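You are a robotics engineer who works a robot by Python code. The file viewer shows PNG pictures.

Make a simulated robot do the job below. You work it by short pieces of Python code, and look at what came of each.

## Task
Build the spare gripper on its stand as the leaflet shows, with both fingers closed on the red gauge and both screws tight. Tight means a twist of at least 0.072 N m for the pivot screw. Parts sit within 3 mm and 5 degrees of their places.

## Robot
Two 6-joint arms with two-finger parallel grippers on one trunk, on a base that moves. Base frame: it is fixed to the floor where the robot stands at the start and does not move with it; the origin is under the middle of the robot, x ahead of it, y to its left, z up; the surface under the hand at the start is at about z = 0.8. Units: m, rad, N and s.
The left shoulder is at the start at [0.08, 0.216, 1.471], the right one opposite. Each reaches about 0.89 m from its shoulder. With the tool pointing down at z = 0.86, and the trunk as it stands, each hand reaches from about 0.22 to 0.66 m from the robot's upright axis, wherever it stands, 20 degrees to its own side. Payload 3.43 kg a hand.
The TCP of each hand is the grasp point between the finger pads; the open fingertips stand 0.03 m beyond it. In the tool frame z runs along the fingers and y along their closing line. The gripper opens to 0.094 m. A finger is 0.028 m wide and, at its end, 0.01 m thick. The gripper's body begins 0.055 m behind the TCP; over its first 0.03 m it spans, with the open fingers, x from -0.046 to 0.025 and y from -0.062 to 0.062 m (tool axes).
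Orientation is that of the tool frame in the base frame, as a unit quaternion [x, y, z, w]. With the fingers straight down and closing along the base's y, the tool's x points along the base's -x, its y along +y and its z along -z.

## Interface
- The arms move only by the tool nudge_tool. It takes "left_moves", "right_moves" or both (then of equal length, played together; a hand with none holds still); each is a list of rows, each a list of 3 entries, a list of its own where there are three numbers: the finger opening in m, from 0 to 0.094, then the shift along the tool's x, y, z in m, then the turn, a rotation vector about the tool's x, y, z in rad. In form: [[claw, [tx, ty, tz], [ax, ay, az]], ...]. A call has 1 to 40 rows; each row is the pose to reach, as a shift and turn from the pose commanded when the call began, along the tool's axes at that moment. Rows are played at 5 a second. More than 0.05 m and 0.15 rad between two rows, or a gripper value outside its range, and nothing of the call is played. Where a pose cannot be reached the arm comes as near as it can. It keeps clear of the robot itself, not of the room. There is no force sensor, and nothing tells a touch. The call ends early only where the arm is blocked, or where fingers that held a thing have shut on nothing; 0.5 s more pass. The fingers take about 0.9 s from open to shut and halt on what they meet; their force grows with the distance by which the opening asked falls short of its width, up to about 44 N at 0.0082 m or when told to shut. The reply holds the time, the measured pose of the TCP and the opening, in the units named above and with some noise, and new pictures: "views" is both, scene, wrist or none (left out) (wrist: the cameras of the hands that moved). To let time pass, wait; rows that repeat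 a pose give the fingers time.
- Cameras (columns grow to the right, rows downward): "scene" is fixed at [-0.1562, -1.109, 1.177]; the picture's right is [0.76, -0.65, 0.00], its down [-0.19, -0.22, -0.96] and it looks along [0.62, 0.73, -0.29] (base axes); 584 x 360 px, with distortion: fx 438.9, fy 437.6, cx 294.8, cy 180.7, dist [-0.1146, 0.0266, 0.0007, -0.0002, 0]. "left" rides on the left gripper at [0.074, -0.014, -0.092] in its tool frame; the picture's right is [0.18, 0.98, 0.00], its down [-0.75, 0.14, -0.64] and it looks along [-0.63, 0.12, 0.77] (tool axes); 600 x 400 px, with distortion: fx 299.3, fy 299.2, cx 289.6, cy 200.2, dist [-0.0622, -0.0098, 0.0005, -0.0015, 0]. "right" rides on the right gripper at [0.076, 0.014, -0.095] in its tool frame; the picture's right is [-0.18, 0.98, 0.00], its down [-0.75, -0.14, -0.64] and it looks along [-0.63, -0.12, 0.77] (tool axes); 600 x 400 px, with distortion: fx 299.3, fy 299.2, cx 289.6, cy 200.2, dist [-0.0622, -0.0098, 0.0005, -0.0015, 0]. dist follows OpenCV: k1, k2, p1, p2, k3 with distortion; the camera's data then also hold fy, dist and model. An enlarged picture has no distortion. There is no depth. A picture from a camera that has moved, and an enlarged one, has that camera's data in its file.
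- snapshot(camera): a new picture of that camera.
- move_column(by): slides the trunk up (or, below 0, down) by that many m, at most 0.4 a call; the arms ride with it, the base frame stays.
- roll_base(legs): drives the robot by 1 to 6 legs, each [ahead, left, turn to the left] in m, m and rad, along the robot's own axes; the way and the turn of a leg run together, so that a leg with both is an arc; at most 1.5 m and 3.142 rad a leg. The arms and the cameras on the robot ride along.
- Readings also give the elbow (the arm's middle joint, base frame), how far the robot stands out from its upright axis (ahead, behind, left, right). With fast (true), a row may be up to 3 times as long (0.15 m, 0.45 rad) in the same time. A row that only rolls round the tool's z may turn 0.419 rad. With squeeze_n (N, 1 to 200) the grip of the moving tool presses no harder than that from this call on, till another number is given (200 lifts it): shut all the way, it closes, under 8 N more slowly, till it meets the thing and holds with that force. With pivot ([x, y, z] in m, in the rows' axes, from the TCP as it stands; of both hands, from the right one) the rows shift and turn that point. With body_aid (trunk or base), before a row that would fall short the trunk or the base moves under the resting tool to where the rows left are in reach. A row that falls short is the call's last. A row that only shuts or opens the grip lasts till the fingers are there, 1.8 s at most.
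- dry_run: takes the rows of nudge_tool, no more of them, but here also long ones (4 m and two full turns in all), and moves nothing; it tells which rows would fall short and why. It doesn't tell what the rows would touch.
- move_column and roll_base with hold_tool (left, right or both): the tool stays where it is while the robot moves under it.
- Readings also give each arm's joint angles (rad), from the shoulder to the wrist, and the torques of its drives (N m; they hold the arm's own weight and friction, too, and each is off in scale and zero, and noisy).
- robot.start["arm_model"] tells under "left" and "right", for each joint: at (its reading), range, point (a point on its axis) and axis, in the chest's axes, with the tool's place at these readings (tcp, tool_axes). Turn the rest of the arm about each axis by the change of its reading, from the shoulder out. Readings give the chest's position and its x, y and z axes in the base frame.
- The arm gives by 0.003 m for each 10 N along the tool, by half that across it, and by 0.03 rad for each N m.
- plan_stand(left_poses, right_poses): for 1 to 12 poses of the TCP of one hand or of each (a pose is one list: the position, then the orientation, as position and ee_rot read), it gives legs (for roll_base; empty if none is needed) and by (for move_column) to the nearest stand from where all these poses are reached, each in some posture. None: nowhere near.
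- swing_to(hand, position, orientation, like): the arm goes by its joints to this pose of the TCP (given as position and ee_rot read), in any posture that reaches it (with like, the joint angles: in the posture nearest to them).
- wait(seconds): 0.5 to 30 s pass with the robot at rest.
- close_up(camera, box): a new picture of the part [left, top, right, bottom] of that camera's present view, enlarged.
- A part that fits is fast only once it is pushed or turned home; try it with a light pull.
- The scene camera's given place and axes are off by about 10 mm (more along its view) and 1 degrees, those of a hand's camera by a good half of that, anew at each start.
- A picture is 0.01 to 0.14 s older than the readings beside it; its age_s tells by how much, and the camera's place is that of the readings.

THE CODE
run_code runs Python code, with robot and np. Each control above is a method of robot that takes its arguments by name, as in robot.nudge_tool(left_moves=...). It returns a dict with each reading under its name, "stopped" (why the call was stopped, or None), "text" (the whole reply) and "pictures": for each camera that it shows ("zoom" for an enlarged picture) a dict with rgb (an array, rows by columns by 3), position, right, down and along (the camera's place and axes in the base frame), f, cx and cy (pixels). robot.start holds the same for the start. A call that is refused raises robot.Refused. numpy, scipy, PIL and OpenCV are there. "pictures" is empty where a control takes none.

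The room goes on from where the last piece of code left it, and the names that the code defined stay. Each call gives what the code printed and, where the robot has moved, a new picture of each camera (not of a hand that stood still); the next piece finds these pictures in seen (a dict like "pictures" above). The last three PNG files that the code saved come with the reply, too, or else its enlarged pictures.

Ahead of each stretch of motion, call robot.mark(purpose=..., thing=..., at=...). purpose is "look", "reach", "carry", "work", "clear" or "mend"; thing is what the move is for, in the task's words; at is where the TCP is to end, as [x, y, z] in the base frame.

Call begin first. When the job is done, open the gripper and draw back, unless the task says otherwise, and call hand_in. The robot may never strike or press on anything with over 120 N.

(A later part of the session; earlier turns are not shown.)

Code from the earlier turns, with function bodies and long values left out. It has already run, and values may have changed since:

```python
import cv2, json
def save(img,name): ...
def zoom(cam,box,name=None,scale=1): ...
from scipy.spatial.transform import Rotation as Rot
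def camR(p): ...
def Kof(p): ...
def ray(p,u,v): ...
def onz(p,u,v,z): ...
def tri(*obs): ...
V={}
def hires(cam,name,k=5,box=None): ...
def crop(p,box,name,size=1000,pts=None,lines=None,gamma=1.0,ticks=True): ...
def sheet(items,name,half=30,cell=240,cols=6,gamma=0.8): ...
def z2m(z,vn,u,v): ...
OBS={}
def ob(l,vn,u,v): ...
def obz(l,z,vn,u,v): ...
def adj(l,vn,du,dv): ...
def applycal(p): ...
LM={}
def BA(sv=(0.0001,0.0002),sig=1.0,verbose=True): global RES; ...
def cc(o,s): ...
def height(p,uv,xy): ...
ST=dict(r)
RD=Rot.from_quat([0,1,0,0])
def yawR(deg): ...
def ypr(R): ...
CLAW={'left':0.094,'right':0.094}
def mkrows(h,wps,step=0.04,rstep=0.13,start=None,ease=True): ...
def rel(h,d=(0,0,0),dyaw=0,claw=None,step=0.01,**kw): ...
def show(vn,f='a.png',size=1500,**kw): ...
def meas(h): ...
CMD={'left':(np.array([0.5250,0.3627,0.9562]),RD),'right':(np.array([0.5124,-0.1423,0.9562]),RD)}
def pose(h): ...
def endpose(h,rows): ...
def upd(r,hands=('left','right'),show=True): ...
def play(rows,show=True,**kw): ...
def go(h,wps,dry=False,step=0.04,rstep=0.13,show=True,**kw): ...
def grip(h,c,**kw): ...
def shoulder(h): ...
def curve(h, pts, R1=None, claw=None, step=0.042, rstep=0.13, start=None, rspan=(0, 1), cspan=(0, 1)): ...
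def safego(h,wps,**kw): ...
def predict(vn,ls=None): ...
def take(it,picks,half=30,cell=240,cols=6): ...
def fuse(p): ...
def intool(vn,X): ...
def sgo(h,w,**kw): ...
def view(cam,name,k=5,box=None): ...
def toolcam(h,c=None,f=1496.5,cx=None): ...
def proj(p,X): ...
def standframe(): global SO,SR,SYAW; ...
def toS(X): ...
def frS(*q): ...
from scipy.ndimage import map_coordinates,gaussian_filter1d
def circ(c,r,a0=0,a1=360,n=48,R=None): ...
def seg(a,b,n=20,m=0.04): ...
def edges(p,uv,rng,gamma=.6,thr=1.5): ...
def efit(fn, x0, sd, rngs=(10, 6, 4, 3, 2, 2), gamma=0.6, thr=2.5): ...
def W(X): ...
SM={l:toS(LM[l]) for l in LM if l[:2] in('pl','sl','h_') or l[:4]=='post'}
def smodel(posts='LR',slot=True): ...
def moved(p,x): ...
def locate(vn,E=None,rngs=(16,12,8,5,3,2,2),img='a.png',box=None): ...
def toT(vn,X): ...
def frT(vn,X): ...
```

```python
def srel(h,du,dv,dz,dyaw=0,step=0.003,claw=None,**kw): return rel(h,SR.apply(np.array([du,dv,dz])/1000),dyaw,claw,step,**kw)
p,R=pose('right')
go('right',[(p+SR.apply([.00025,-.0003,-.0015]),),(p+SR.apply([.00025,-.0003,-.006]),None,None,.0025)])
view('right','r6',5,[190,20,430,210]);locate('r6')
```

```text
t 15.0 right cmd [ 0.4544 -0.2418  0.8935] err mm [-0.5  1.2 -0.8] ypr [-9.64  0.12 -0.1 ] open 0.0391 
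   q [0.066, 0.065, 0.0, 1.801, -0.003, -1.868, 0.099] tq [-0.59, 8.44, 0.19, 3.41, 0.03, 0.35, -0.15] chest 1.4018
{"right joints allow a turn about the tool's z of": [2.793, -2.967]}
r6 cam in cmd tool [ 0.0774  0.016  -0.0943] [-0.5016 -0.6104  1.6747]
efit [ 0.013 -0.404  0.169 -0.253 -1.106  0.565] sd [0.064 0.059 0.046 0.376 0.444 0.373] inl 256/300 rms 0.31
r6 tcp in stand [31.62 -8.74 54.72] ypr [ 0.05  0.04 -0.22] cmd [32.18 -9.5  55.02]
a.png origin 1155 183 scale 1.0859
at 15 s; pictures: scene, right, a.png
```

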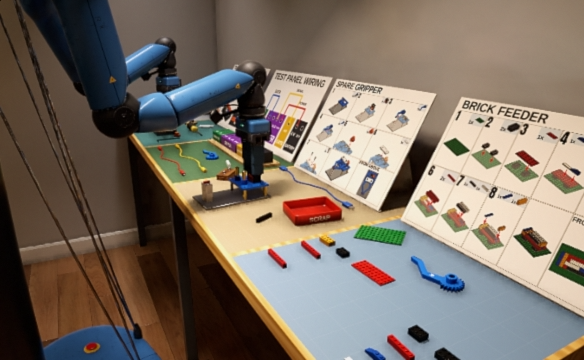

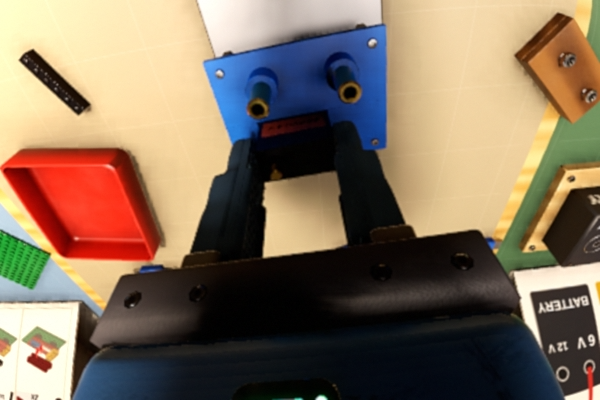

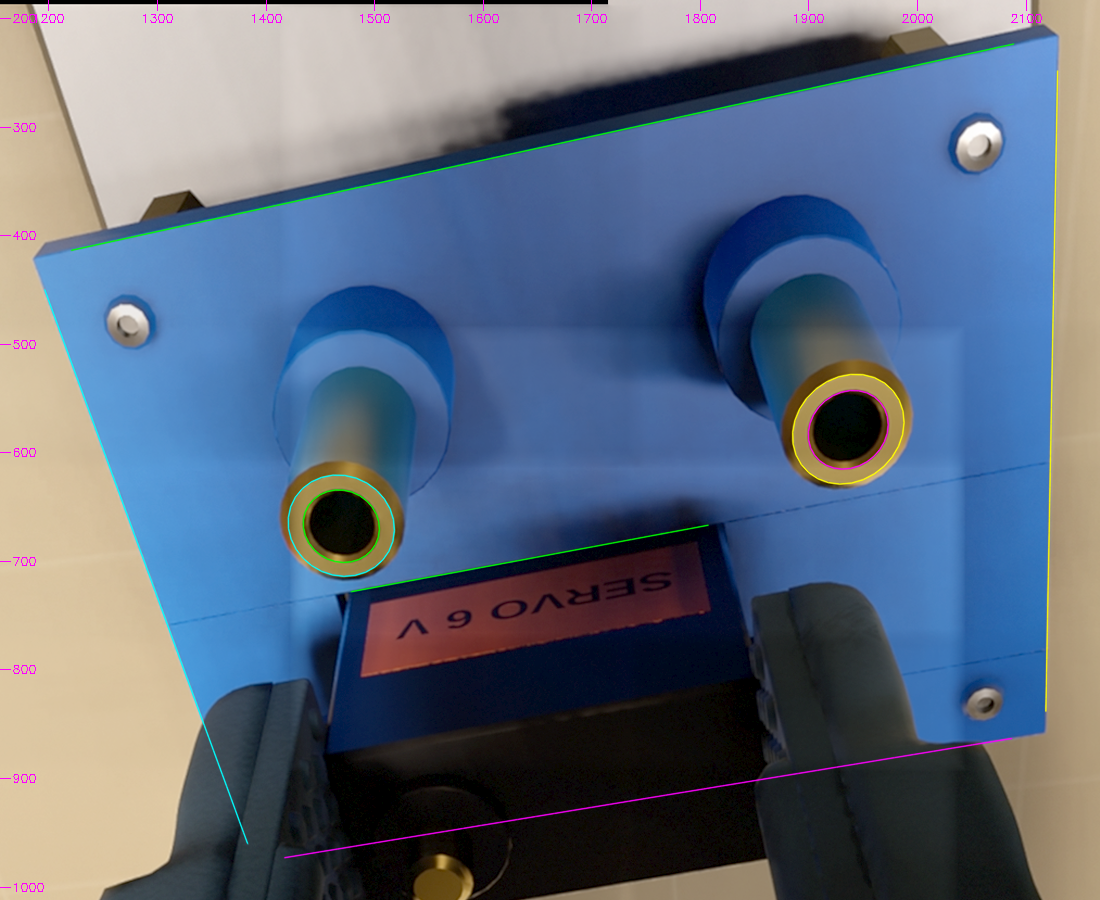

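```python
robot.mark(purpose='work',thing='servo',at=frS(32,-9.5,33).tolist())
p,R=pose('right')
go('right',[(p+[0,0,-.018],None,None,.005),(p+[0,0,-.0248],None,None,.002)])
view('right','r7',5,[170,20,450,220]);locate('r7');view('scene','s7',6,[190,150,287,210]);crop(V['s7'],[1620,1100,1840,1320],'b.png',900,gamma=.5)
```

```text
t 17.0 right cmd [ 0.4544 -0.2418  0.8687] err mm [ 0.6 -0.1  3.8] ypr [-9.64  0.1   0.12] open 0.0391 
   q [0.073, 0.059, 0.0, 1.738, 0.002, -1.799, 0.096] tq [-0.51, 6.61, -0.08, 1.48, -0.13, 1.51, -0.12] chest 1.4017
{"right joints allow a turn about the tool's z of": [2.793, -2.967]}
r7 cam in cmd tool [ 0.0767  0.0144 -0.0982] [-0.5076 -0.6083  1.6766]
efit [-0.639 -0.778  0.333  0.515  1.016  0.593] sd [0.045 0.05  0.038 0.348 0.36  0.359] inl 267/300 rms 0.39
r7 tcp in stand [31.81 -9.92 33.48] ypr [ 0.03 -0.05  0.09] cmd [32.18 -9.5  30.22]
a.png origin 1112 228 scale 0.9717
b.png origin 1620 1100 scale 4.0909
at 17 s; pictures: scene, right, a.png, b.png
```

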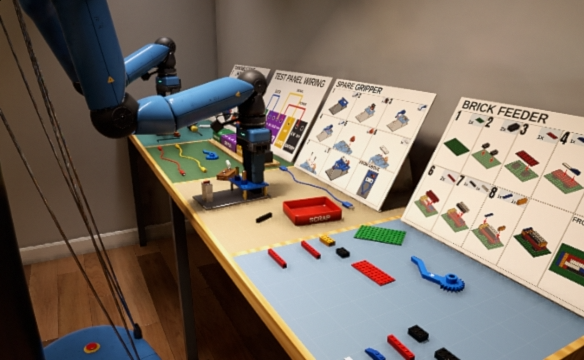

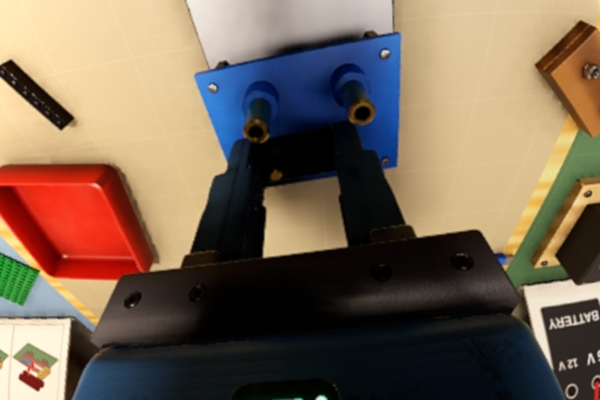

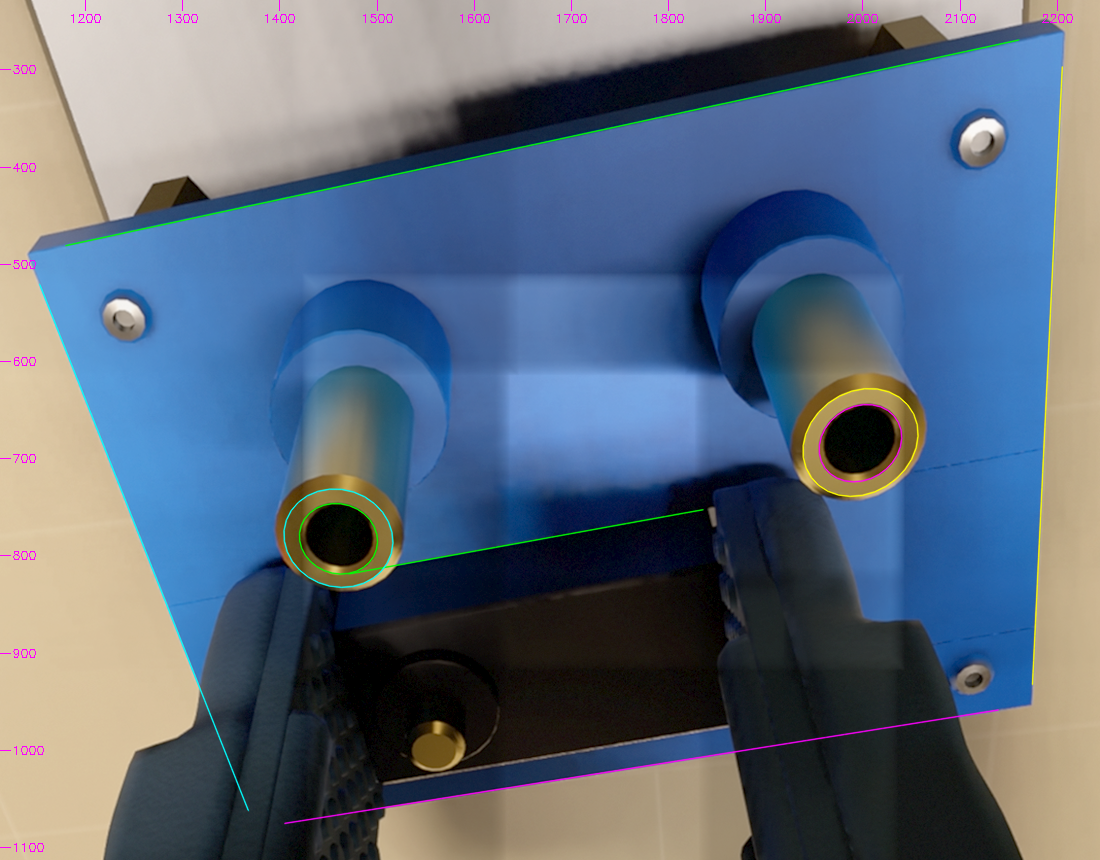

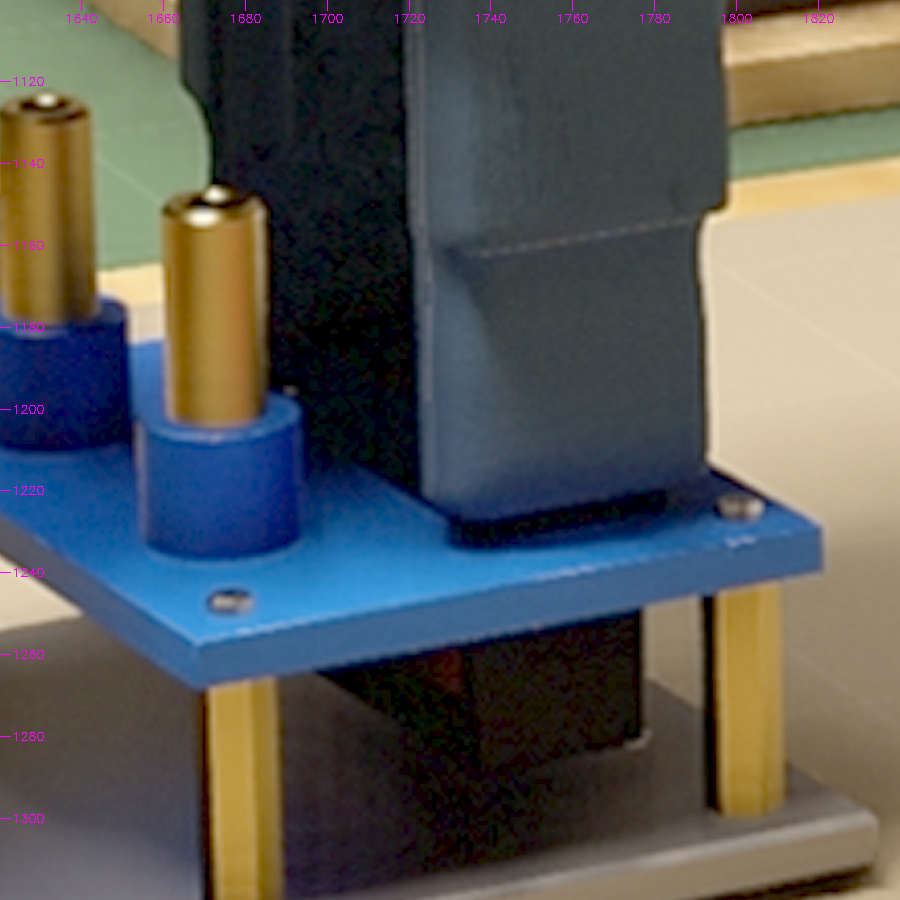

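```python
srel('right',0,0.3,6.0,step=.002)
view('right','r8',5,[170,20,450,220]);locate('r8',img=None);view('scene','s8',6,[190,150,287,210]);crop(V['s8'],[1620,1100,1840,1320],'b.png',700,gamma=.5)
```

```text
t 18.4 right cmd [ 0.4544 -0.2415  0.8747] err mm [-0.2  0.2 -1. ] ypr [-9.64  0.13 -0.22] open 0.0391 
   q [0.068, 0.058, 0.0, 1.751, -0.003, -1.808, 0.098] tq [-1.22, 8.29, -0.01, 3.86, 0.0, 0.14, -0.05] chest 1.3996
{"right joints allow a turn about the tool's z of": [2.793, -2.967]}
r8 cam in cmd tool [ 0.0772  0.013  -0.0937] [-0.5026 -0.6104  1.6748]
efit [-0.046 -0.288  0.101  0.185 -0.394  0.696] sd [0.045 0.051 0.038 0.35  0.361 0.353] inl 268/300 rms 0.36
r8 tcp in stand [31.77 -9.69 35.48] ypr [ 0.06  0.03 -0.17] cmd [32.18 -9.2  36.22]
b.png origin 1620 1100 scale 3.1818
at 18 s; pictures: scene, b.png
```

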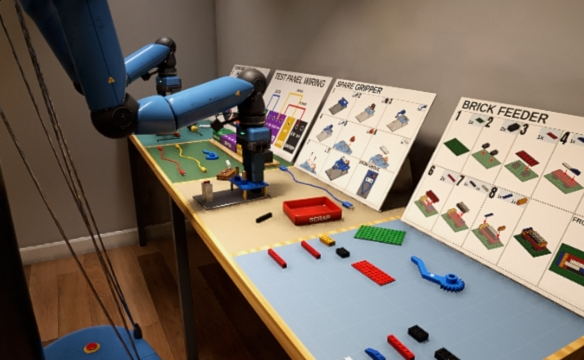

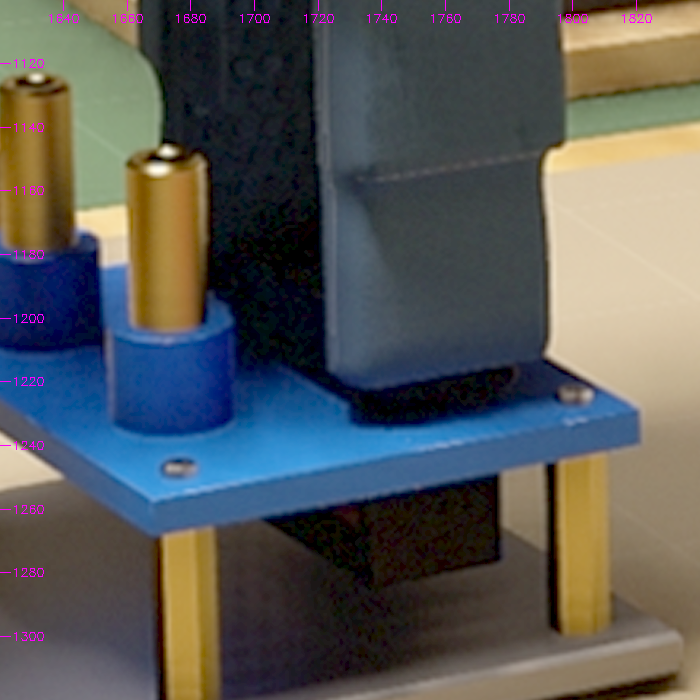

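```python
AM=robot.start['arm_model']
def fk(h,q,J=False):
    m=AM[h];R=np.eye(3);t=np.zeros(3);ax=[];pt=[]
    for i in range(7):
        a=np.array(m['axis'][i]);c=np.array(m['point'][i]);ax.append(R@a);pt.append(R@c+t)
        Ri=Rot.from_rotvec(a*(q[i]-m['at'][i])).as_matrix();t=t+R@(c-Ri@c);R=R@Ri
    p=R@np.array(m['tcp'])+t
    if J: return np.array([np.r_[np.cross(a,p-c),a] for a,c in zip(ax,pt)]).T
    return p,R
def line(h):
    q=ST[h+'_joint angles'];p,_=fk(h,q);print('cmd z %.1f meas %.1f fk %.1f'%(toS(CMD[h][0])[2],toS(ST[h+'_position'])[2],(p[2]+ST['chest position'][2]-SO[2])*1000),ST[h+'_joint torques'],ST['chest position'][2],ST['trunk travel left (down, up)'])
def play(rows,show=True,**kw):
    r=robot.nudge_tool(**{h+'_moves':v for h,v in rows.items()},**kw)
    for h,v in rows.items(): CMD[h]=endpose(h,v);CLAW[h]=v[-1][0]
    upd(r,list(rows),show)
    ex=[k for k in r if k not in robot.start and 'allow a turn' not in k]
    if ex: print({k:r[k] for k in ex})
    return r
robot.mark(purpose='work',thing='servo',at=frS(32,-9.2,33).tolist())
go('right',[(frS(32.18,-9.0,56),None,None,.007),(frS(32.18,-9.2,37),None,None,.006)],show=False);line('right')
for z in(35,33,30,25.5):
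    go('right',[(frS(32.18,-9.2,z),None,None,.0025)],show=False);line('right')
view('right','r9',5,[170,20,450,220]);locate('r9');view('scene','s9',6,[190,150,287,210]);crop(V['s9'],[1620,1100,1840,1320],'b.png',700,gamma=.5)
```

```text
cmd z 37.0 meas 36.4 fk 35.7 [-1.28, 7.83, 0.1, 3.4, -0.04, 0.36, -0.05] 1.3996 [-0.732, 0.108]
cmd z 35.0 meas 36.3 fk 34.4 [-0.97, 7.63, 0.13, 3.45, -0.02, 0.42, -0.1] 1.3996 [-0.732, 0.108]
cmd z 33.0 meas 33.7 fk 33.5 [-0.48, 7.82, -0.04, 3.01, -0.24, 0.74, -0.08] 1.4005 [-0.732, 0.108]
cmd z 30.0 meas 33.5 fk 33.8 [-1.11, 5.72, 0.2, 2.29, 0.1, 0.55, -0.06] 1.4006 [-0.732, 0.108]
cmd z 25.5 meas 33.5 fk 34.2 [-1.88, 3.81, 0.14, -0.58, 0.21, 1.11, -0.04] 1.4022 [-0.732, 0.108]
r9 cam in cmd tool [ 0.0772  0.0138 -0.1028] [-0.51   -0.6102  1.6775]
efit [-0.305 -0.528  1.384 -0.062 -0.709  0.93 ] sd [0.044 0.049 0.038 0.343 0.359 0.352] inl 269/300 rms 0.37
r9 tcp in stand [31.65 -9.83 33.42] ypr [-0.02 -0.3   0.06] cmd [32.18 -9.2  25.5 ]
a.png origin 1110 229 scale 0.9709
b.png origin 1620 1100 scale 3.1818
at 23 s; pictures: scene, a.png, b.png
```

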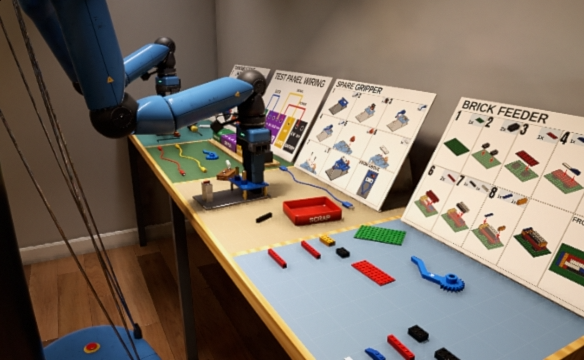

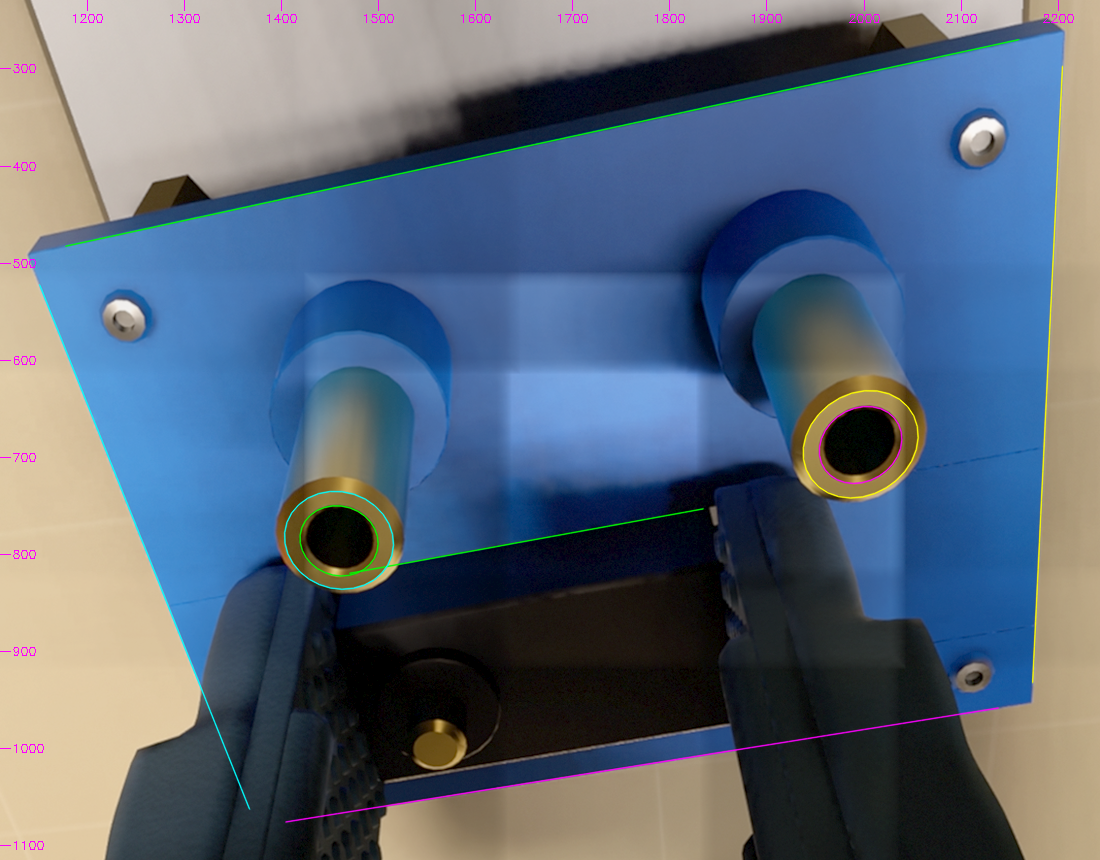

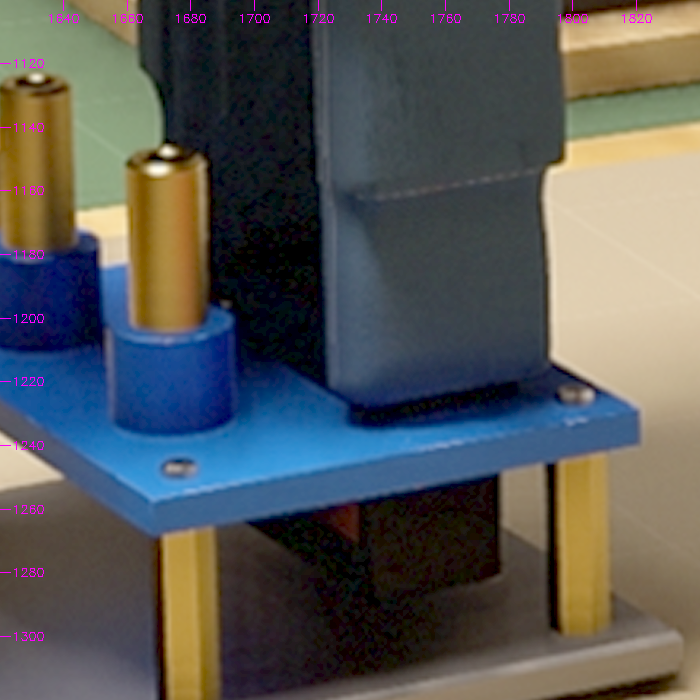

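```python
def ortho(p,c,yaw,ur,vr,res=10,name='a.png',gamma=.7,lines=None,grid=10):
    # image right = local +x, image up = local +y (mm)
    R=Rot.from_euler('z',yaw,degrees=True);xs=np.arange(ur[0],ur[1],1/res);ys=np.arange(vr[1],vr[0],-1/res)
    G=np.stack(np.meshgrid(xs,ys),-1).reshape(-1,2);uv=proj(p,np.array(c)+R.apply(np.c_[G,0*G[:,0]]/1000)).reshape(len(ys),len(xs),2).astype(np.float32)
    im=cv2.remap(p['rgb'],uv[...,0],uv[...,1],cv2.INTER_CUBIC);im=np.ascontiguousarray((255*(im/255.)**gamma).astype(np.uint8))
    for x in range(int(np.ceil(ur[0]/grid))*grid,int(ur[1]),grid):
        X=int((x-ur[0])*res);cv2.line(im,(X,0),(X,8),(255,0,255));cv2.putText(im,str(x),(X-8,20),0,.4,(255,0,255))
    for y in range(int(np.ceil(vr[0]/grid))*grid,int(vr[1]),grid):
        Y=int((vr[1]-y)*res);cv2.line(im,(0,Y),(8,Y),(255,0,255));cv2.putText(im,str(y),(10,Y+4),0,.4,(255,0,255))
    for L in lines or []:
        L=np.array(L);q=np.c_[(L[:,0]-ur[0])*res,(vr[1]-L[:,1])*res];cv2.polylines(im,[np.round(q*16).astype(np.int32)],False,(255,255,0),1,cv2.LINE_AA,4)
    if name:save(im,name)
    return im
print(LM['Lhub'],LM['Rhub'],LM['Lelb'],LM['matc2'])
for l,vs in(('Lhub',['l0','l1','r0']),('Rhub',['r2','s0'])):
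    efit(lambda x:[(V[v],circ(LM[l]+x[:3]/1000,x[3]/1000)) for v in vs],[0,0,0,5.2],[1,1,1,1],(6,4,3,2))
ortho(V['l0'],[*LM['Lhub'][:2],0.8078],82,(-26,110),(-26,28),11,'a.png')
ortho(V['r2'],[*LM['Rhub'][:2],0.8078],81.2,(-26,110),(-26,28),11,'b.png')
```

```text
[0.5613 0.1441 0.8179] [ 0.439  -0.8023  0.8179] [0.5959 0.178  0.8078] [0.4559 0.4639 0.8   ]
efit [ 0.245 -0.118 -0.07   5.127] sd [0.023 0.025 0.032 0.016] inl 144/144 rms 0.24
efit [-0.154 -0.007  0.187  5.146] sd [0.138 0.03  0.115 0.02 ] inl 96/96 rms 0.25
at 23 s; pictures: a.png, b.png
```

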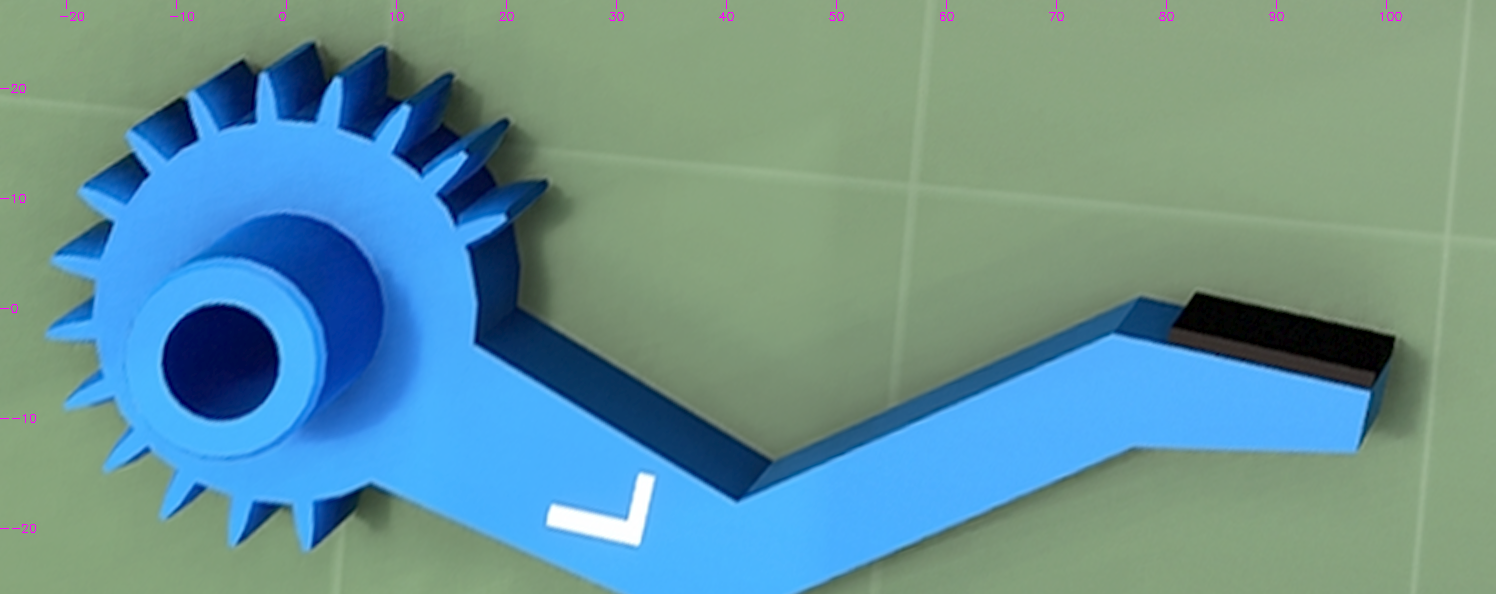

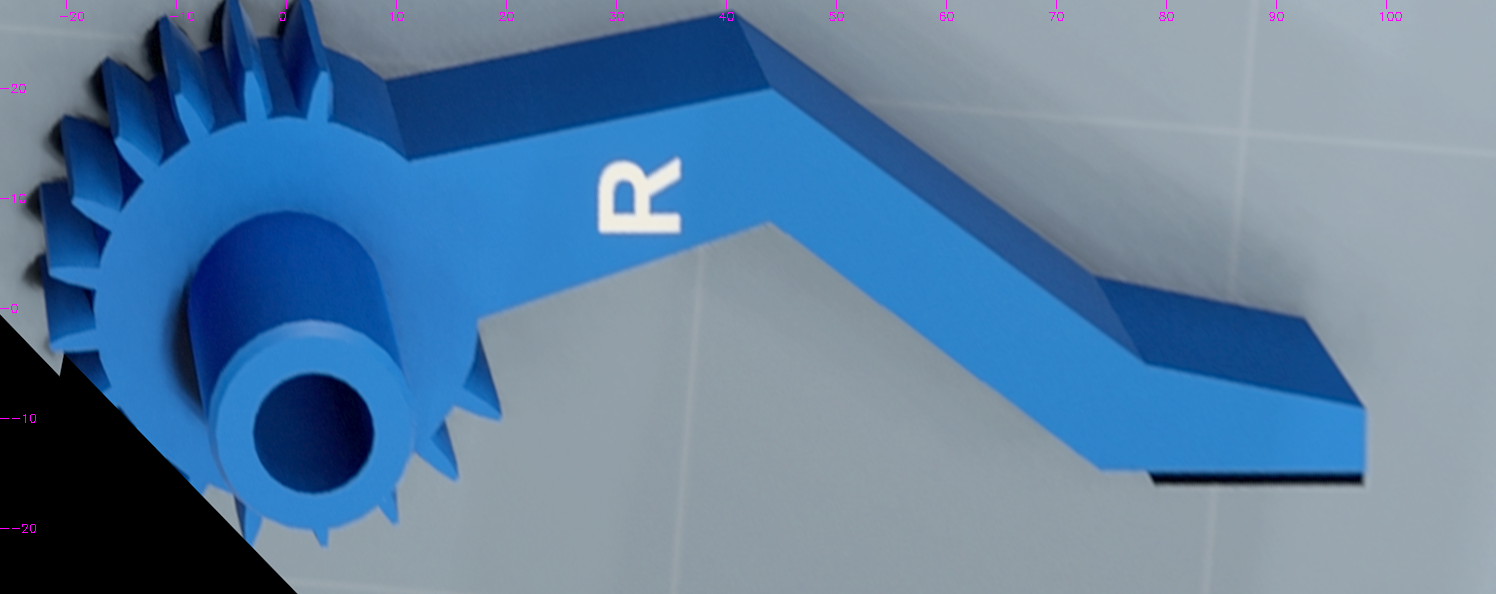

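```python
robot.mark(purpose='clear',thing='servo',at=[0.49,-0.43,0.93])
go('right',[(frS(32.1,-9.4,33.6),None,None,.005),(None,None,0.05)],show=False)
sgo('right',curve('right',[frS(32.1,-9.4,88),(0.49,-0.43,0.93)],yawR(-35),0.04,rspan=(.35,1),cspan=(.4,1)))
LH=LM['Lhub']+[.00025,-.0001,0]
robot.mark(purpose='reach',thing='left finger',at=[LH[0],LH[1],0.8392])
sgo('left',curve('left',[(0.558,0.17,0.90),(LH[0],LH[1],0.858)],yawR(-20.2),0.034))
view('left','l10');view('right','r10');view('scene','s10',6,[190,130,290,220])
show('l10','a.png');show('r10','b.png');show('s10','c.png',1000)
```

```text
t 25.5 right cmd [ 0.49 -0.43  0.93] err mm [-2.4 -2.7  0.2] ypr [-34.91  -0.03   0.11] open 0.0407 
   q [0.49, 0.319, 0.0, 1.576, 0.002, -1.895, 0.12] tq [-1.82, 10.54, 0.07, 3.56, -0.07, 0.23, -0.08] chest 1.4007
t 27.5 left cmd [0.5615 0.144  0.858 ] err mm [ 0.8 -1.2  0.2] ypr [-19.92   0.    -0.  ] open 0.0347 
   q [-0.15, 0.377, 0.0, 1.265, 0.0, -1.642, -0.201] tq [0.24, 13.8, -0.59, 5.2, 0.16, -0.1, -0.05] chest 1.4007
l10 cam in cmd tool [ 0.0732 -0.016  -0.0907] [-0.5823 -0.4795  1.3203]
r10 cam in cmd tool [ 0.0762  0.0111 -0.0936] [-0.5084 -0.6094  1.6729]
a.png origin 0 0 scale 0.4466
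b.png origin 0 0 scale 0.4466
c.png origin 1343 902 scale 1.6502
at 27 s; pictures: scene, right, left, a.png, b.png, c.png
```

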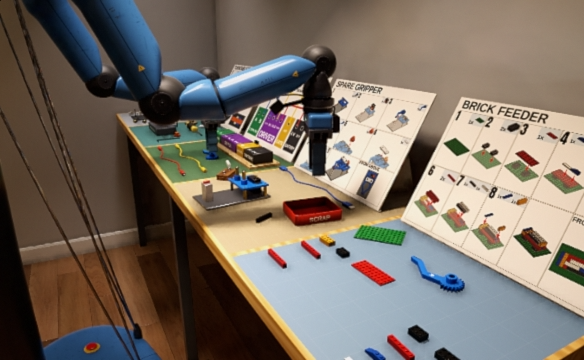

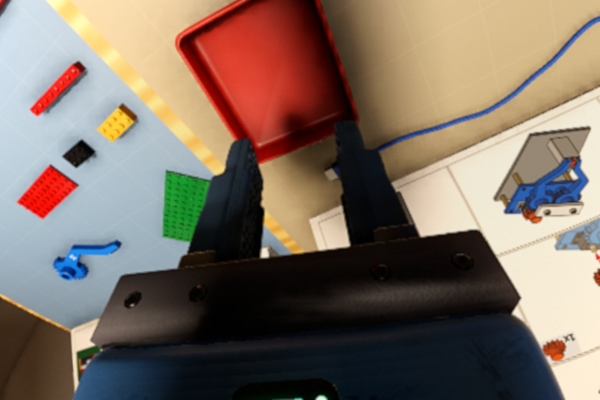

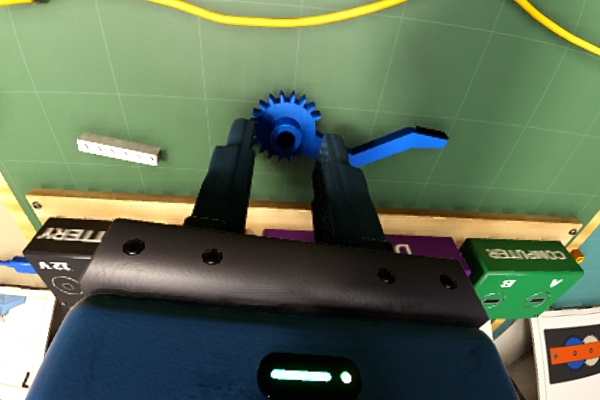

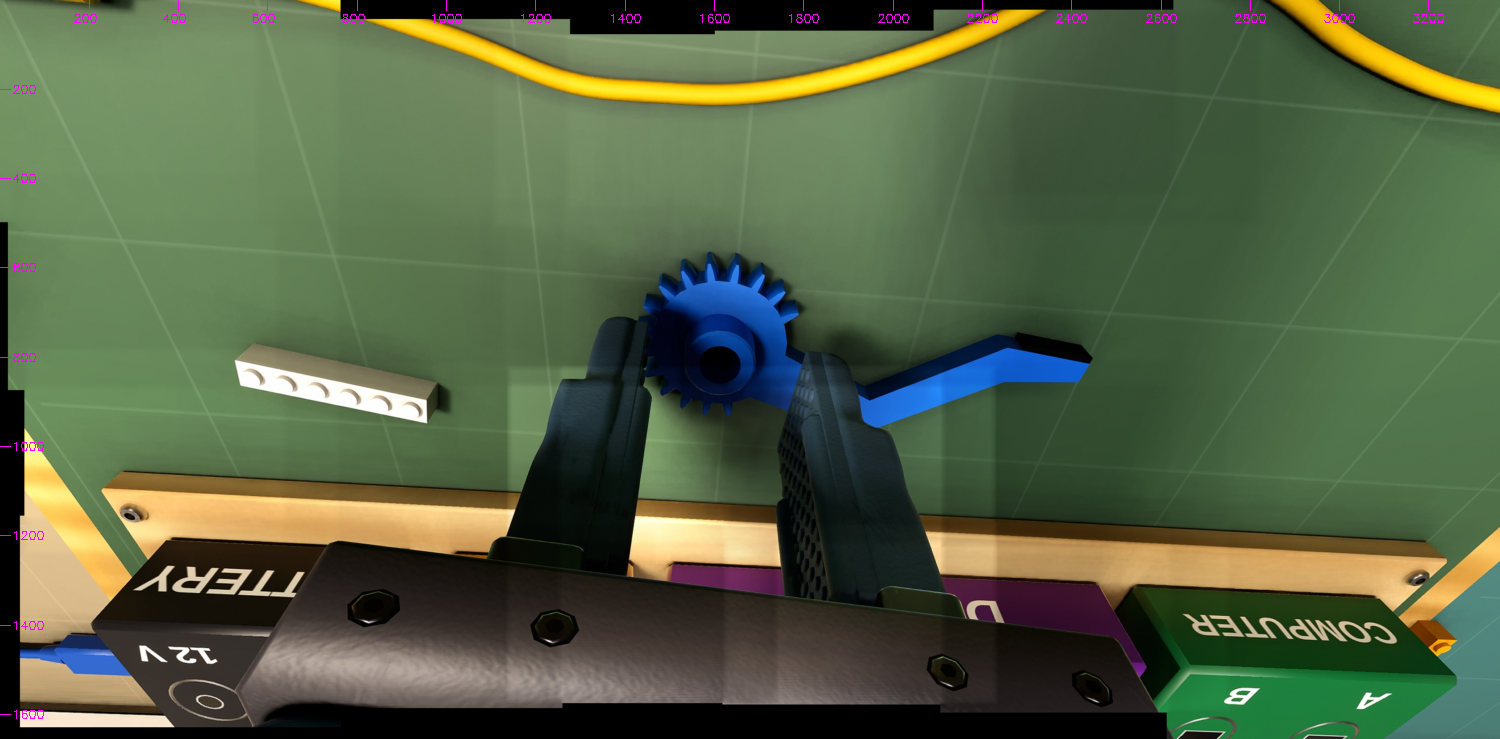

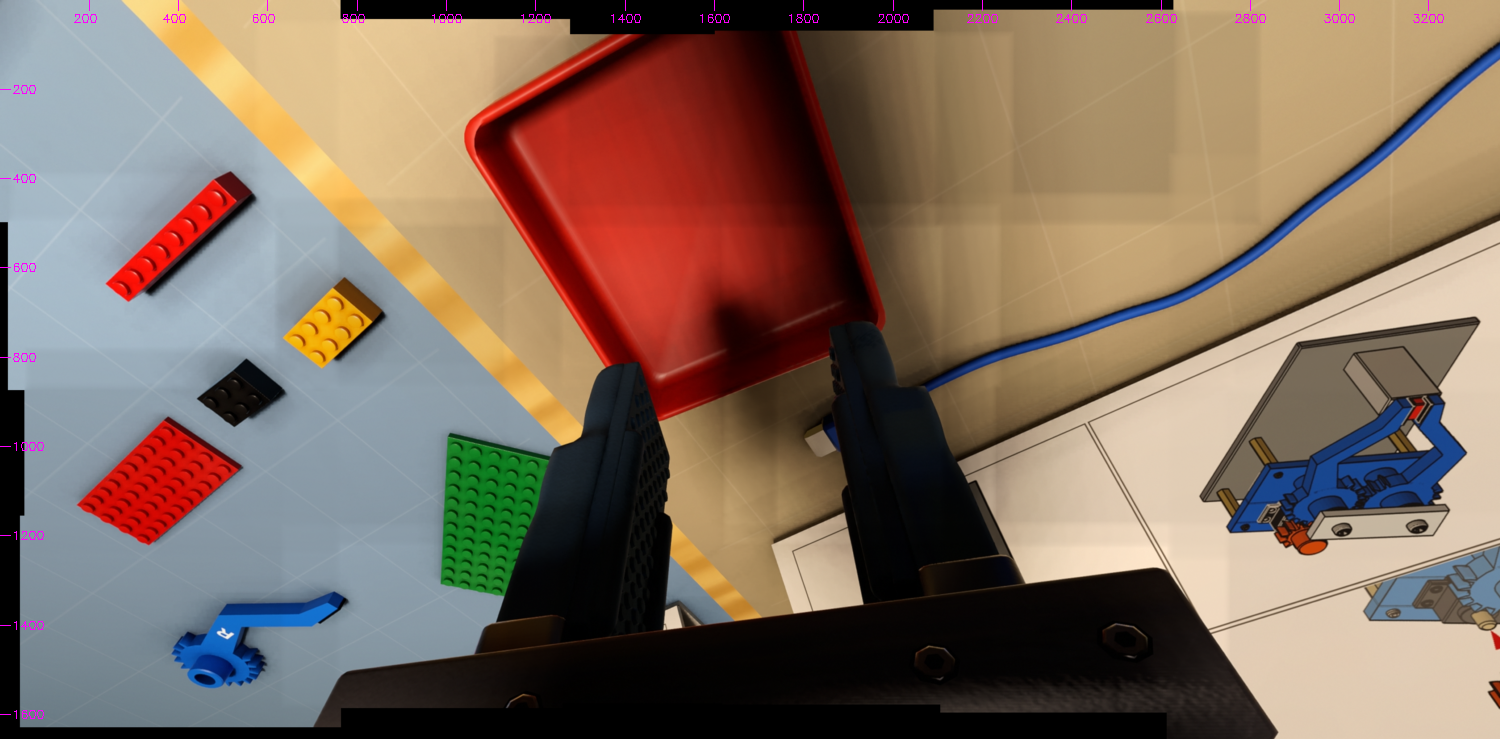

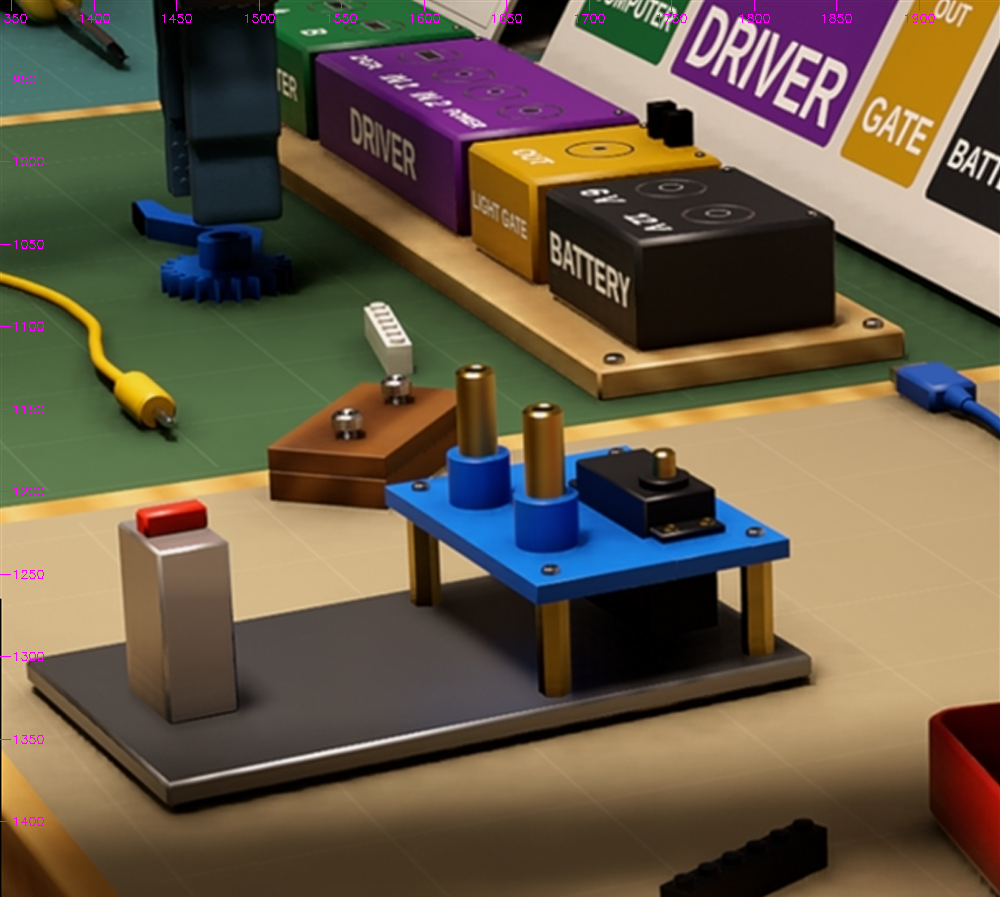

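```python
FO=np.array([(11.2,13.5),(44,20),(78,-5),(98,-9),(98,-14.7),(74,-14.6),(44,7.9),(17.5,-1)])
def fmodel(side,teeth=True):
    s=1 if side=='R' else -1;P=np.c_[FO*[1,s],np.zeros(8)]
    E=[seg(P[i],P[i+1],max(5,int(np.linalg.norm(P[i]-P[i+1])/1.3)),.08) for i in range(7)]
    E.append(circ((0,0,10.1),5.14,n=50))
    if teeth:
        for a in(np.arange(36,289,18) if side=='L' else np.arange(81,334,18)):
            R=Rot.from_euler('z',a,degrees=True)
            for k in(-1,1):E.append(R.apply([(18,.92*k,0),(19,.92*k,0),(20,.8*k,0),(21,.53*k,0)]))
    return E
def tview(vn):
    p=V[vn];return dict(toolcam(p['cam']),rgb=p['rgb'],cam=p['cam'],f=p['f'],cx=p['cx'],cy=p['cy'])
def place(E,x,frame='tool'):
    # x: mm, mm, mm, yaw, pitch, roll (deg); 'tool': upright axes riding on the hand (as at yaw 0)
    R=Rot.from_euler('zyx',x[3:6],degrees=True)
    if frame=='tool': return [RD.inv().apply((R.apply(e)+x[:3])/1000) for e in E]
    if frame=='stand': return [W(R.apply(e)+x[:3]) for e in E]
    return [(R.apply(e)+x[:3])/1000 for e in E]
def overlay(p,E,name,size=1200,m=40,gamma=.6):
    uv=np.vstack([proj(p,e) for e in E]);crop(p,[*(uv.min(0)-m),*(uv.max(0)+m)],name,size,lines=E,gamma=gamma)
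FL=fmodel('L');FR=fmodel('R');tv=tview('l10')
x=efit(lambda x:[(tv,e) for e in place(FL,x)],[0,0,-50,90,0,0],[2,2,2,2,.2,.2],(16,12,8,5,3,2,2))
overlay(tv,place(FL,x),'a.png',1400)
```

```text
efit [ -0.647   0.345 -50.759  89.25    0.005  -0.038] sd [0.097 0.032 0.182 0.05  0.1   0.096] inl 271/314 rms 0.51
a.png origin 1389 556 scale 1.2856
at 27 s; pictures: a.png
```

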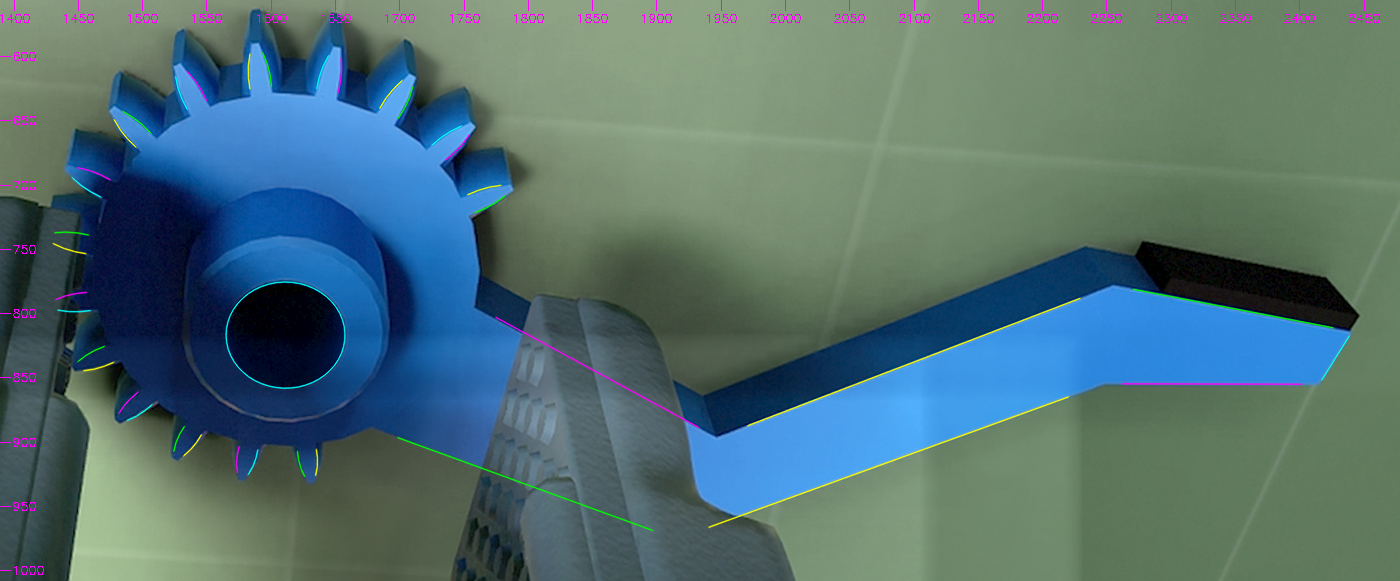

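```python
def trel(h,dx,dy,dz,dyaw=0,claw=None,step=.01,**kw):
    p,R=pose(h);return rel(h,(R*RD.inv()).apply(np.array([dx,dy,dz])/1000),dyaw,claw,step,**kw)
trel('left',-.6,.3,-19.2,-.5,0.028)
grip('left',0.0,squeeze_n=20)
view('left','l11',5,[200,60,520,230]);tv=tview('l11')
x=efit(lambda x:[(tv,e) for e in place(FL,x)],[0,0,-31.5,90,0,0],[1,1,1,1,.5,.5],(16,12,8,5,3,2,2))
overlay(tv,place(FL,x),'a.png',1200)
w=curve('left',[(LH[0],LH[1],0.92),frS(15,90,92),frS(0,20,80)],yawR(SYAW+90-1.5),rspan=(.15,.9))
go('left',w,dry=True,rstep=.148)
```

```text
t 28.4 left cmd [0.5611 0.1445 0.8388] err mm [ 0.4 -1.1 -0.1] ypr [-20.51   0.11   0.02] open 0.0286 
   q [-0.148, 0.379, 0.0, 1.203, 0.0, -1.58, -0.209] tq [-0.45, 13.8, -0.42, 4.76, 0.02, -0.03, -0.12] chest 1.4007
t 29.6 left cmd [0.5611 0.1445 0.8388] err mm [ 0.5 -0.8  0.1] ypr [-20.51   0.13  -0.09] open 0.017 
   q [-0.147, 0.379, 0.0, 1.203, 0.002, -1.581, -0.211] tq [-0.52, 14.52, -0.77, 4.47, 0.02, 0.08, -0.03] chest 1.4007
l11 cam in cmd tool [ 0.0741 -0.0155 -0.0913] [-0.5798 -0.4817  1.3223]
efit [  1.345   0.068 -31.984  89.829  -0.175   0.274] sd [0.114 0.037 0.188 0.06  0.101 0.102] inl 211/314 rms 0.51
a.png origin 1369 647 scale 1.0221
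19 every row is in reach
at 30 s; pictures: scene, left, a.png
```

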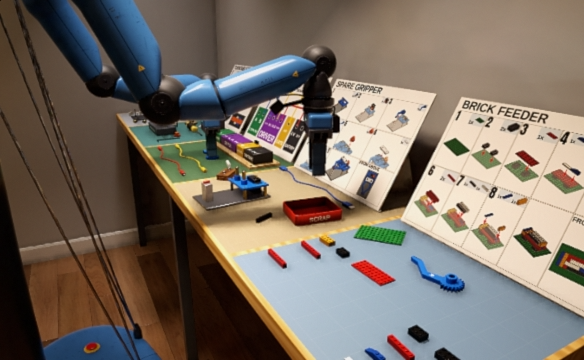

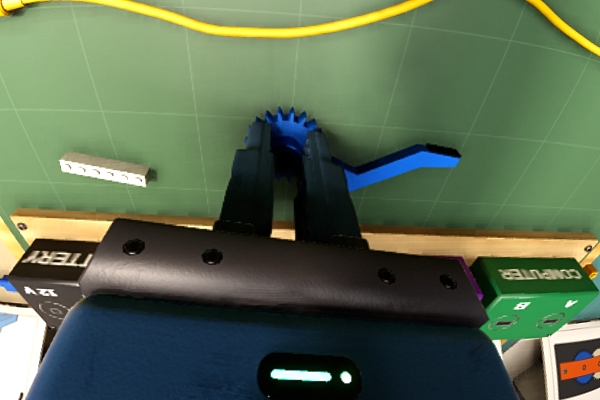

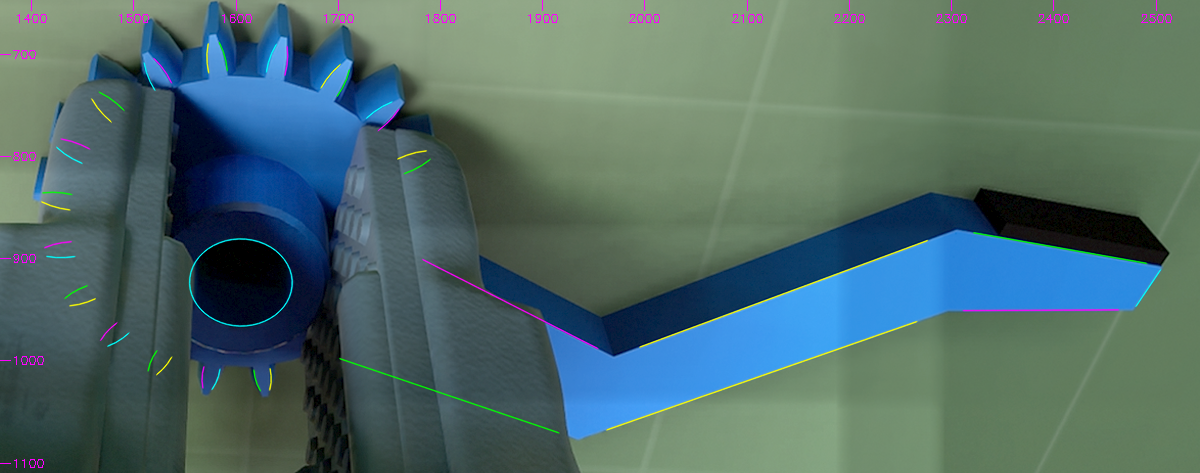

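```python
XL=x.copy()
robot.mark(purpose='carry',thing='left finger',at=frS(0,18.7,53).tolist())
sgo('left',curve('left',[(0.5611,0.1445,0.92),frS(15,90,92),frS(0,18.7,90),frS(0,18.7,79)],yawR(SYAW+90-1.5),rspan=(.15,.9)))
view('left','l12');view('scene','s12',6,[190,130,290,220])
show('l12','a.png');show('s12','b.png',1200,gamma=.7)
```

```text
t 33.9 left cmd [ 0.4274 -0.2086  0.9175] err mm [-0.3  1.1 -0.9] ypr [78.64  0.25 -0.06] open 0.017 
   q [-0.885, 0.572, 0.0, 1.129, 0.003, -1.702, 2.257] tq [0.08, 16.7, -0.5, 4.99, 0.11, 0.07, -0.13] chest 1.4007
l12 cam in cmd tool [ 0.0737 -0.012  -0.0893] [-0.5796 -0.4792  1.3328]
a.png origin 0 0 scale 0.4466
b.png origin 1343 902 scale 1.9802
at 34 s; pictures: scene, left, a.png, b.png
```

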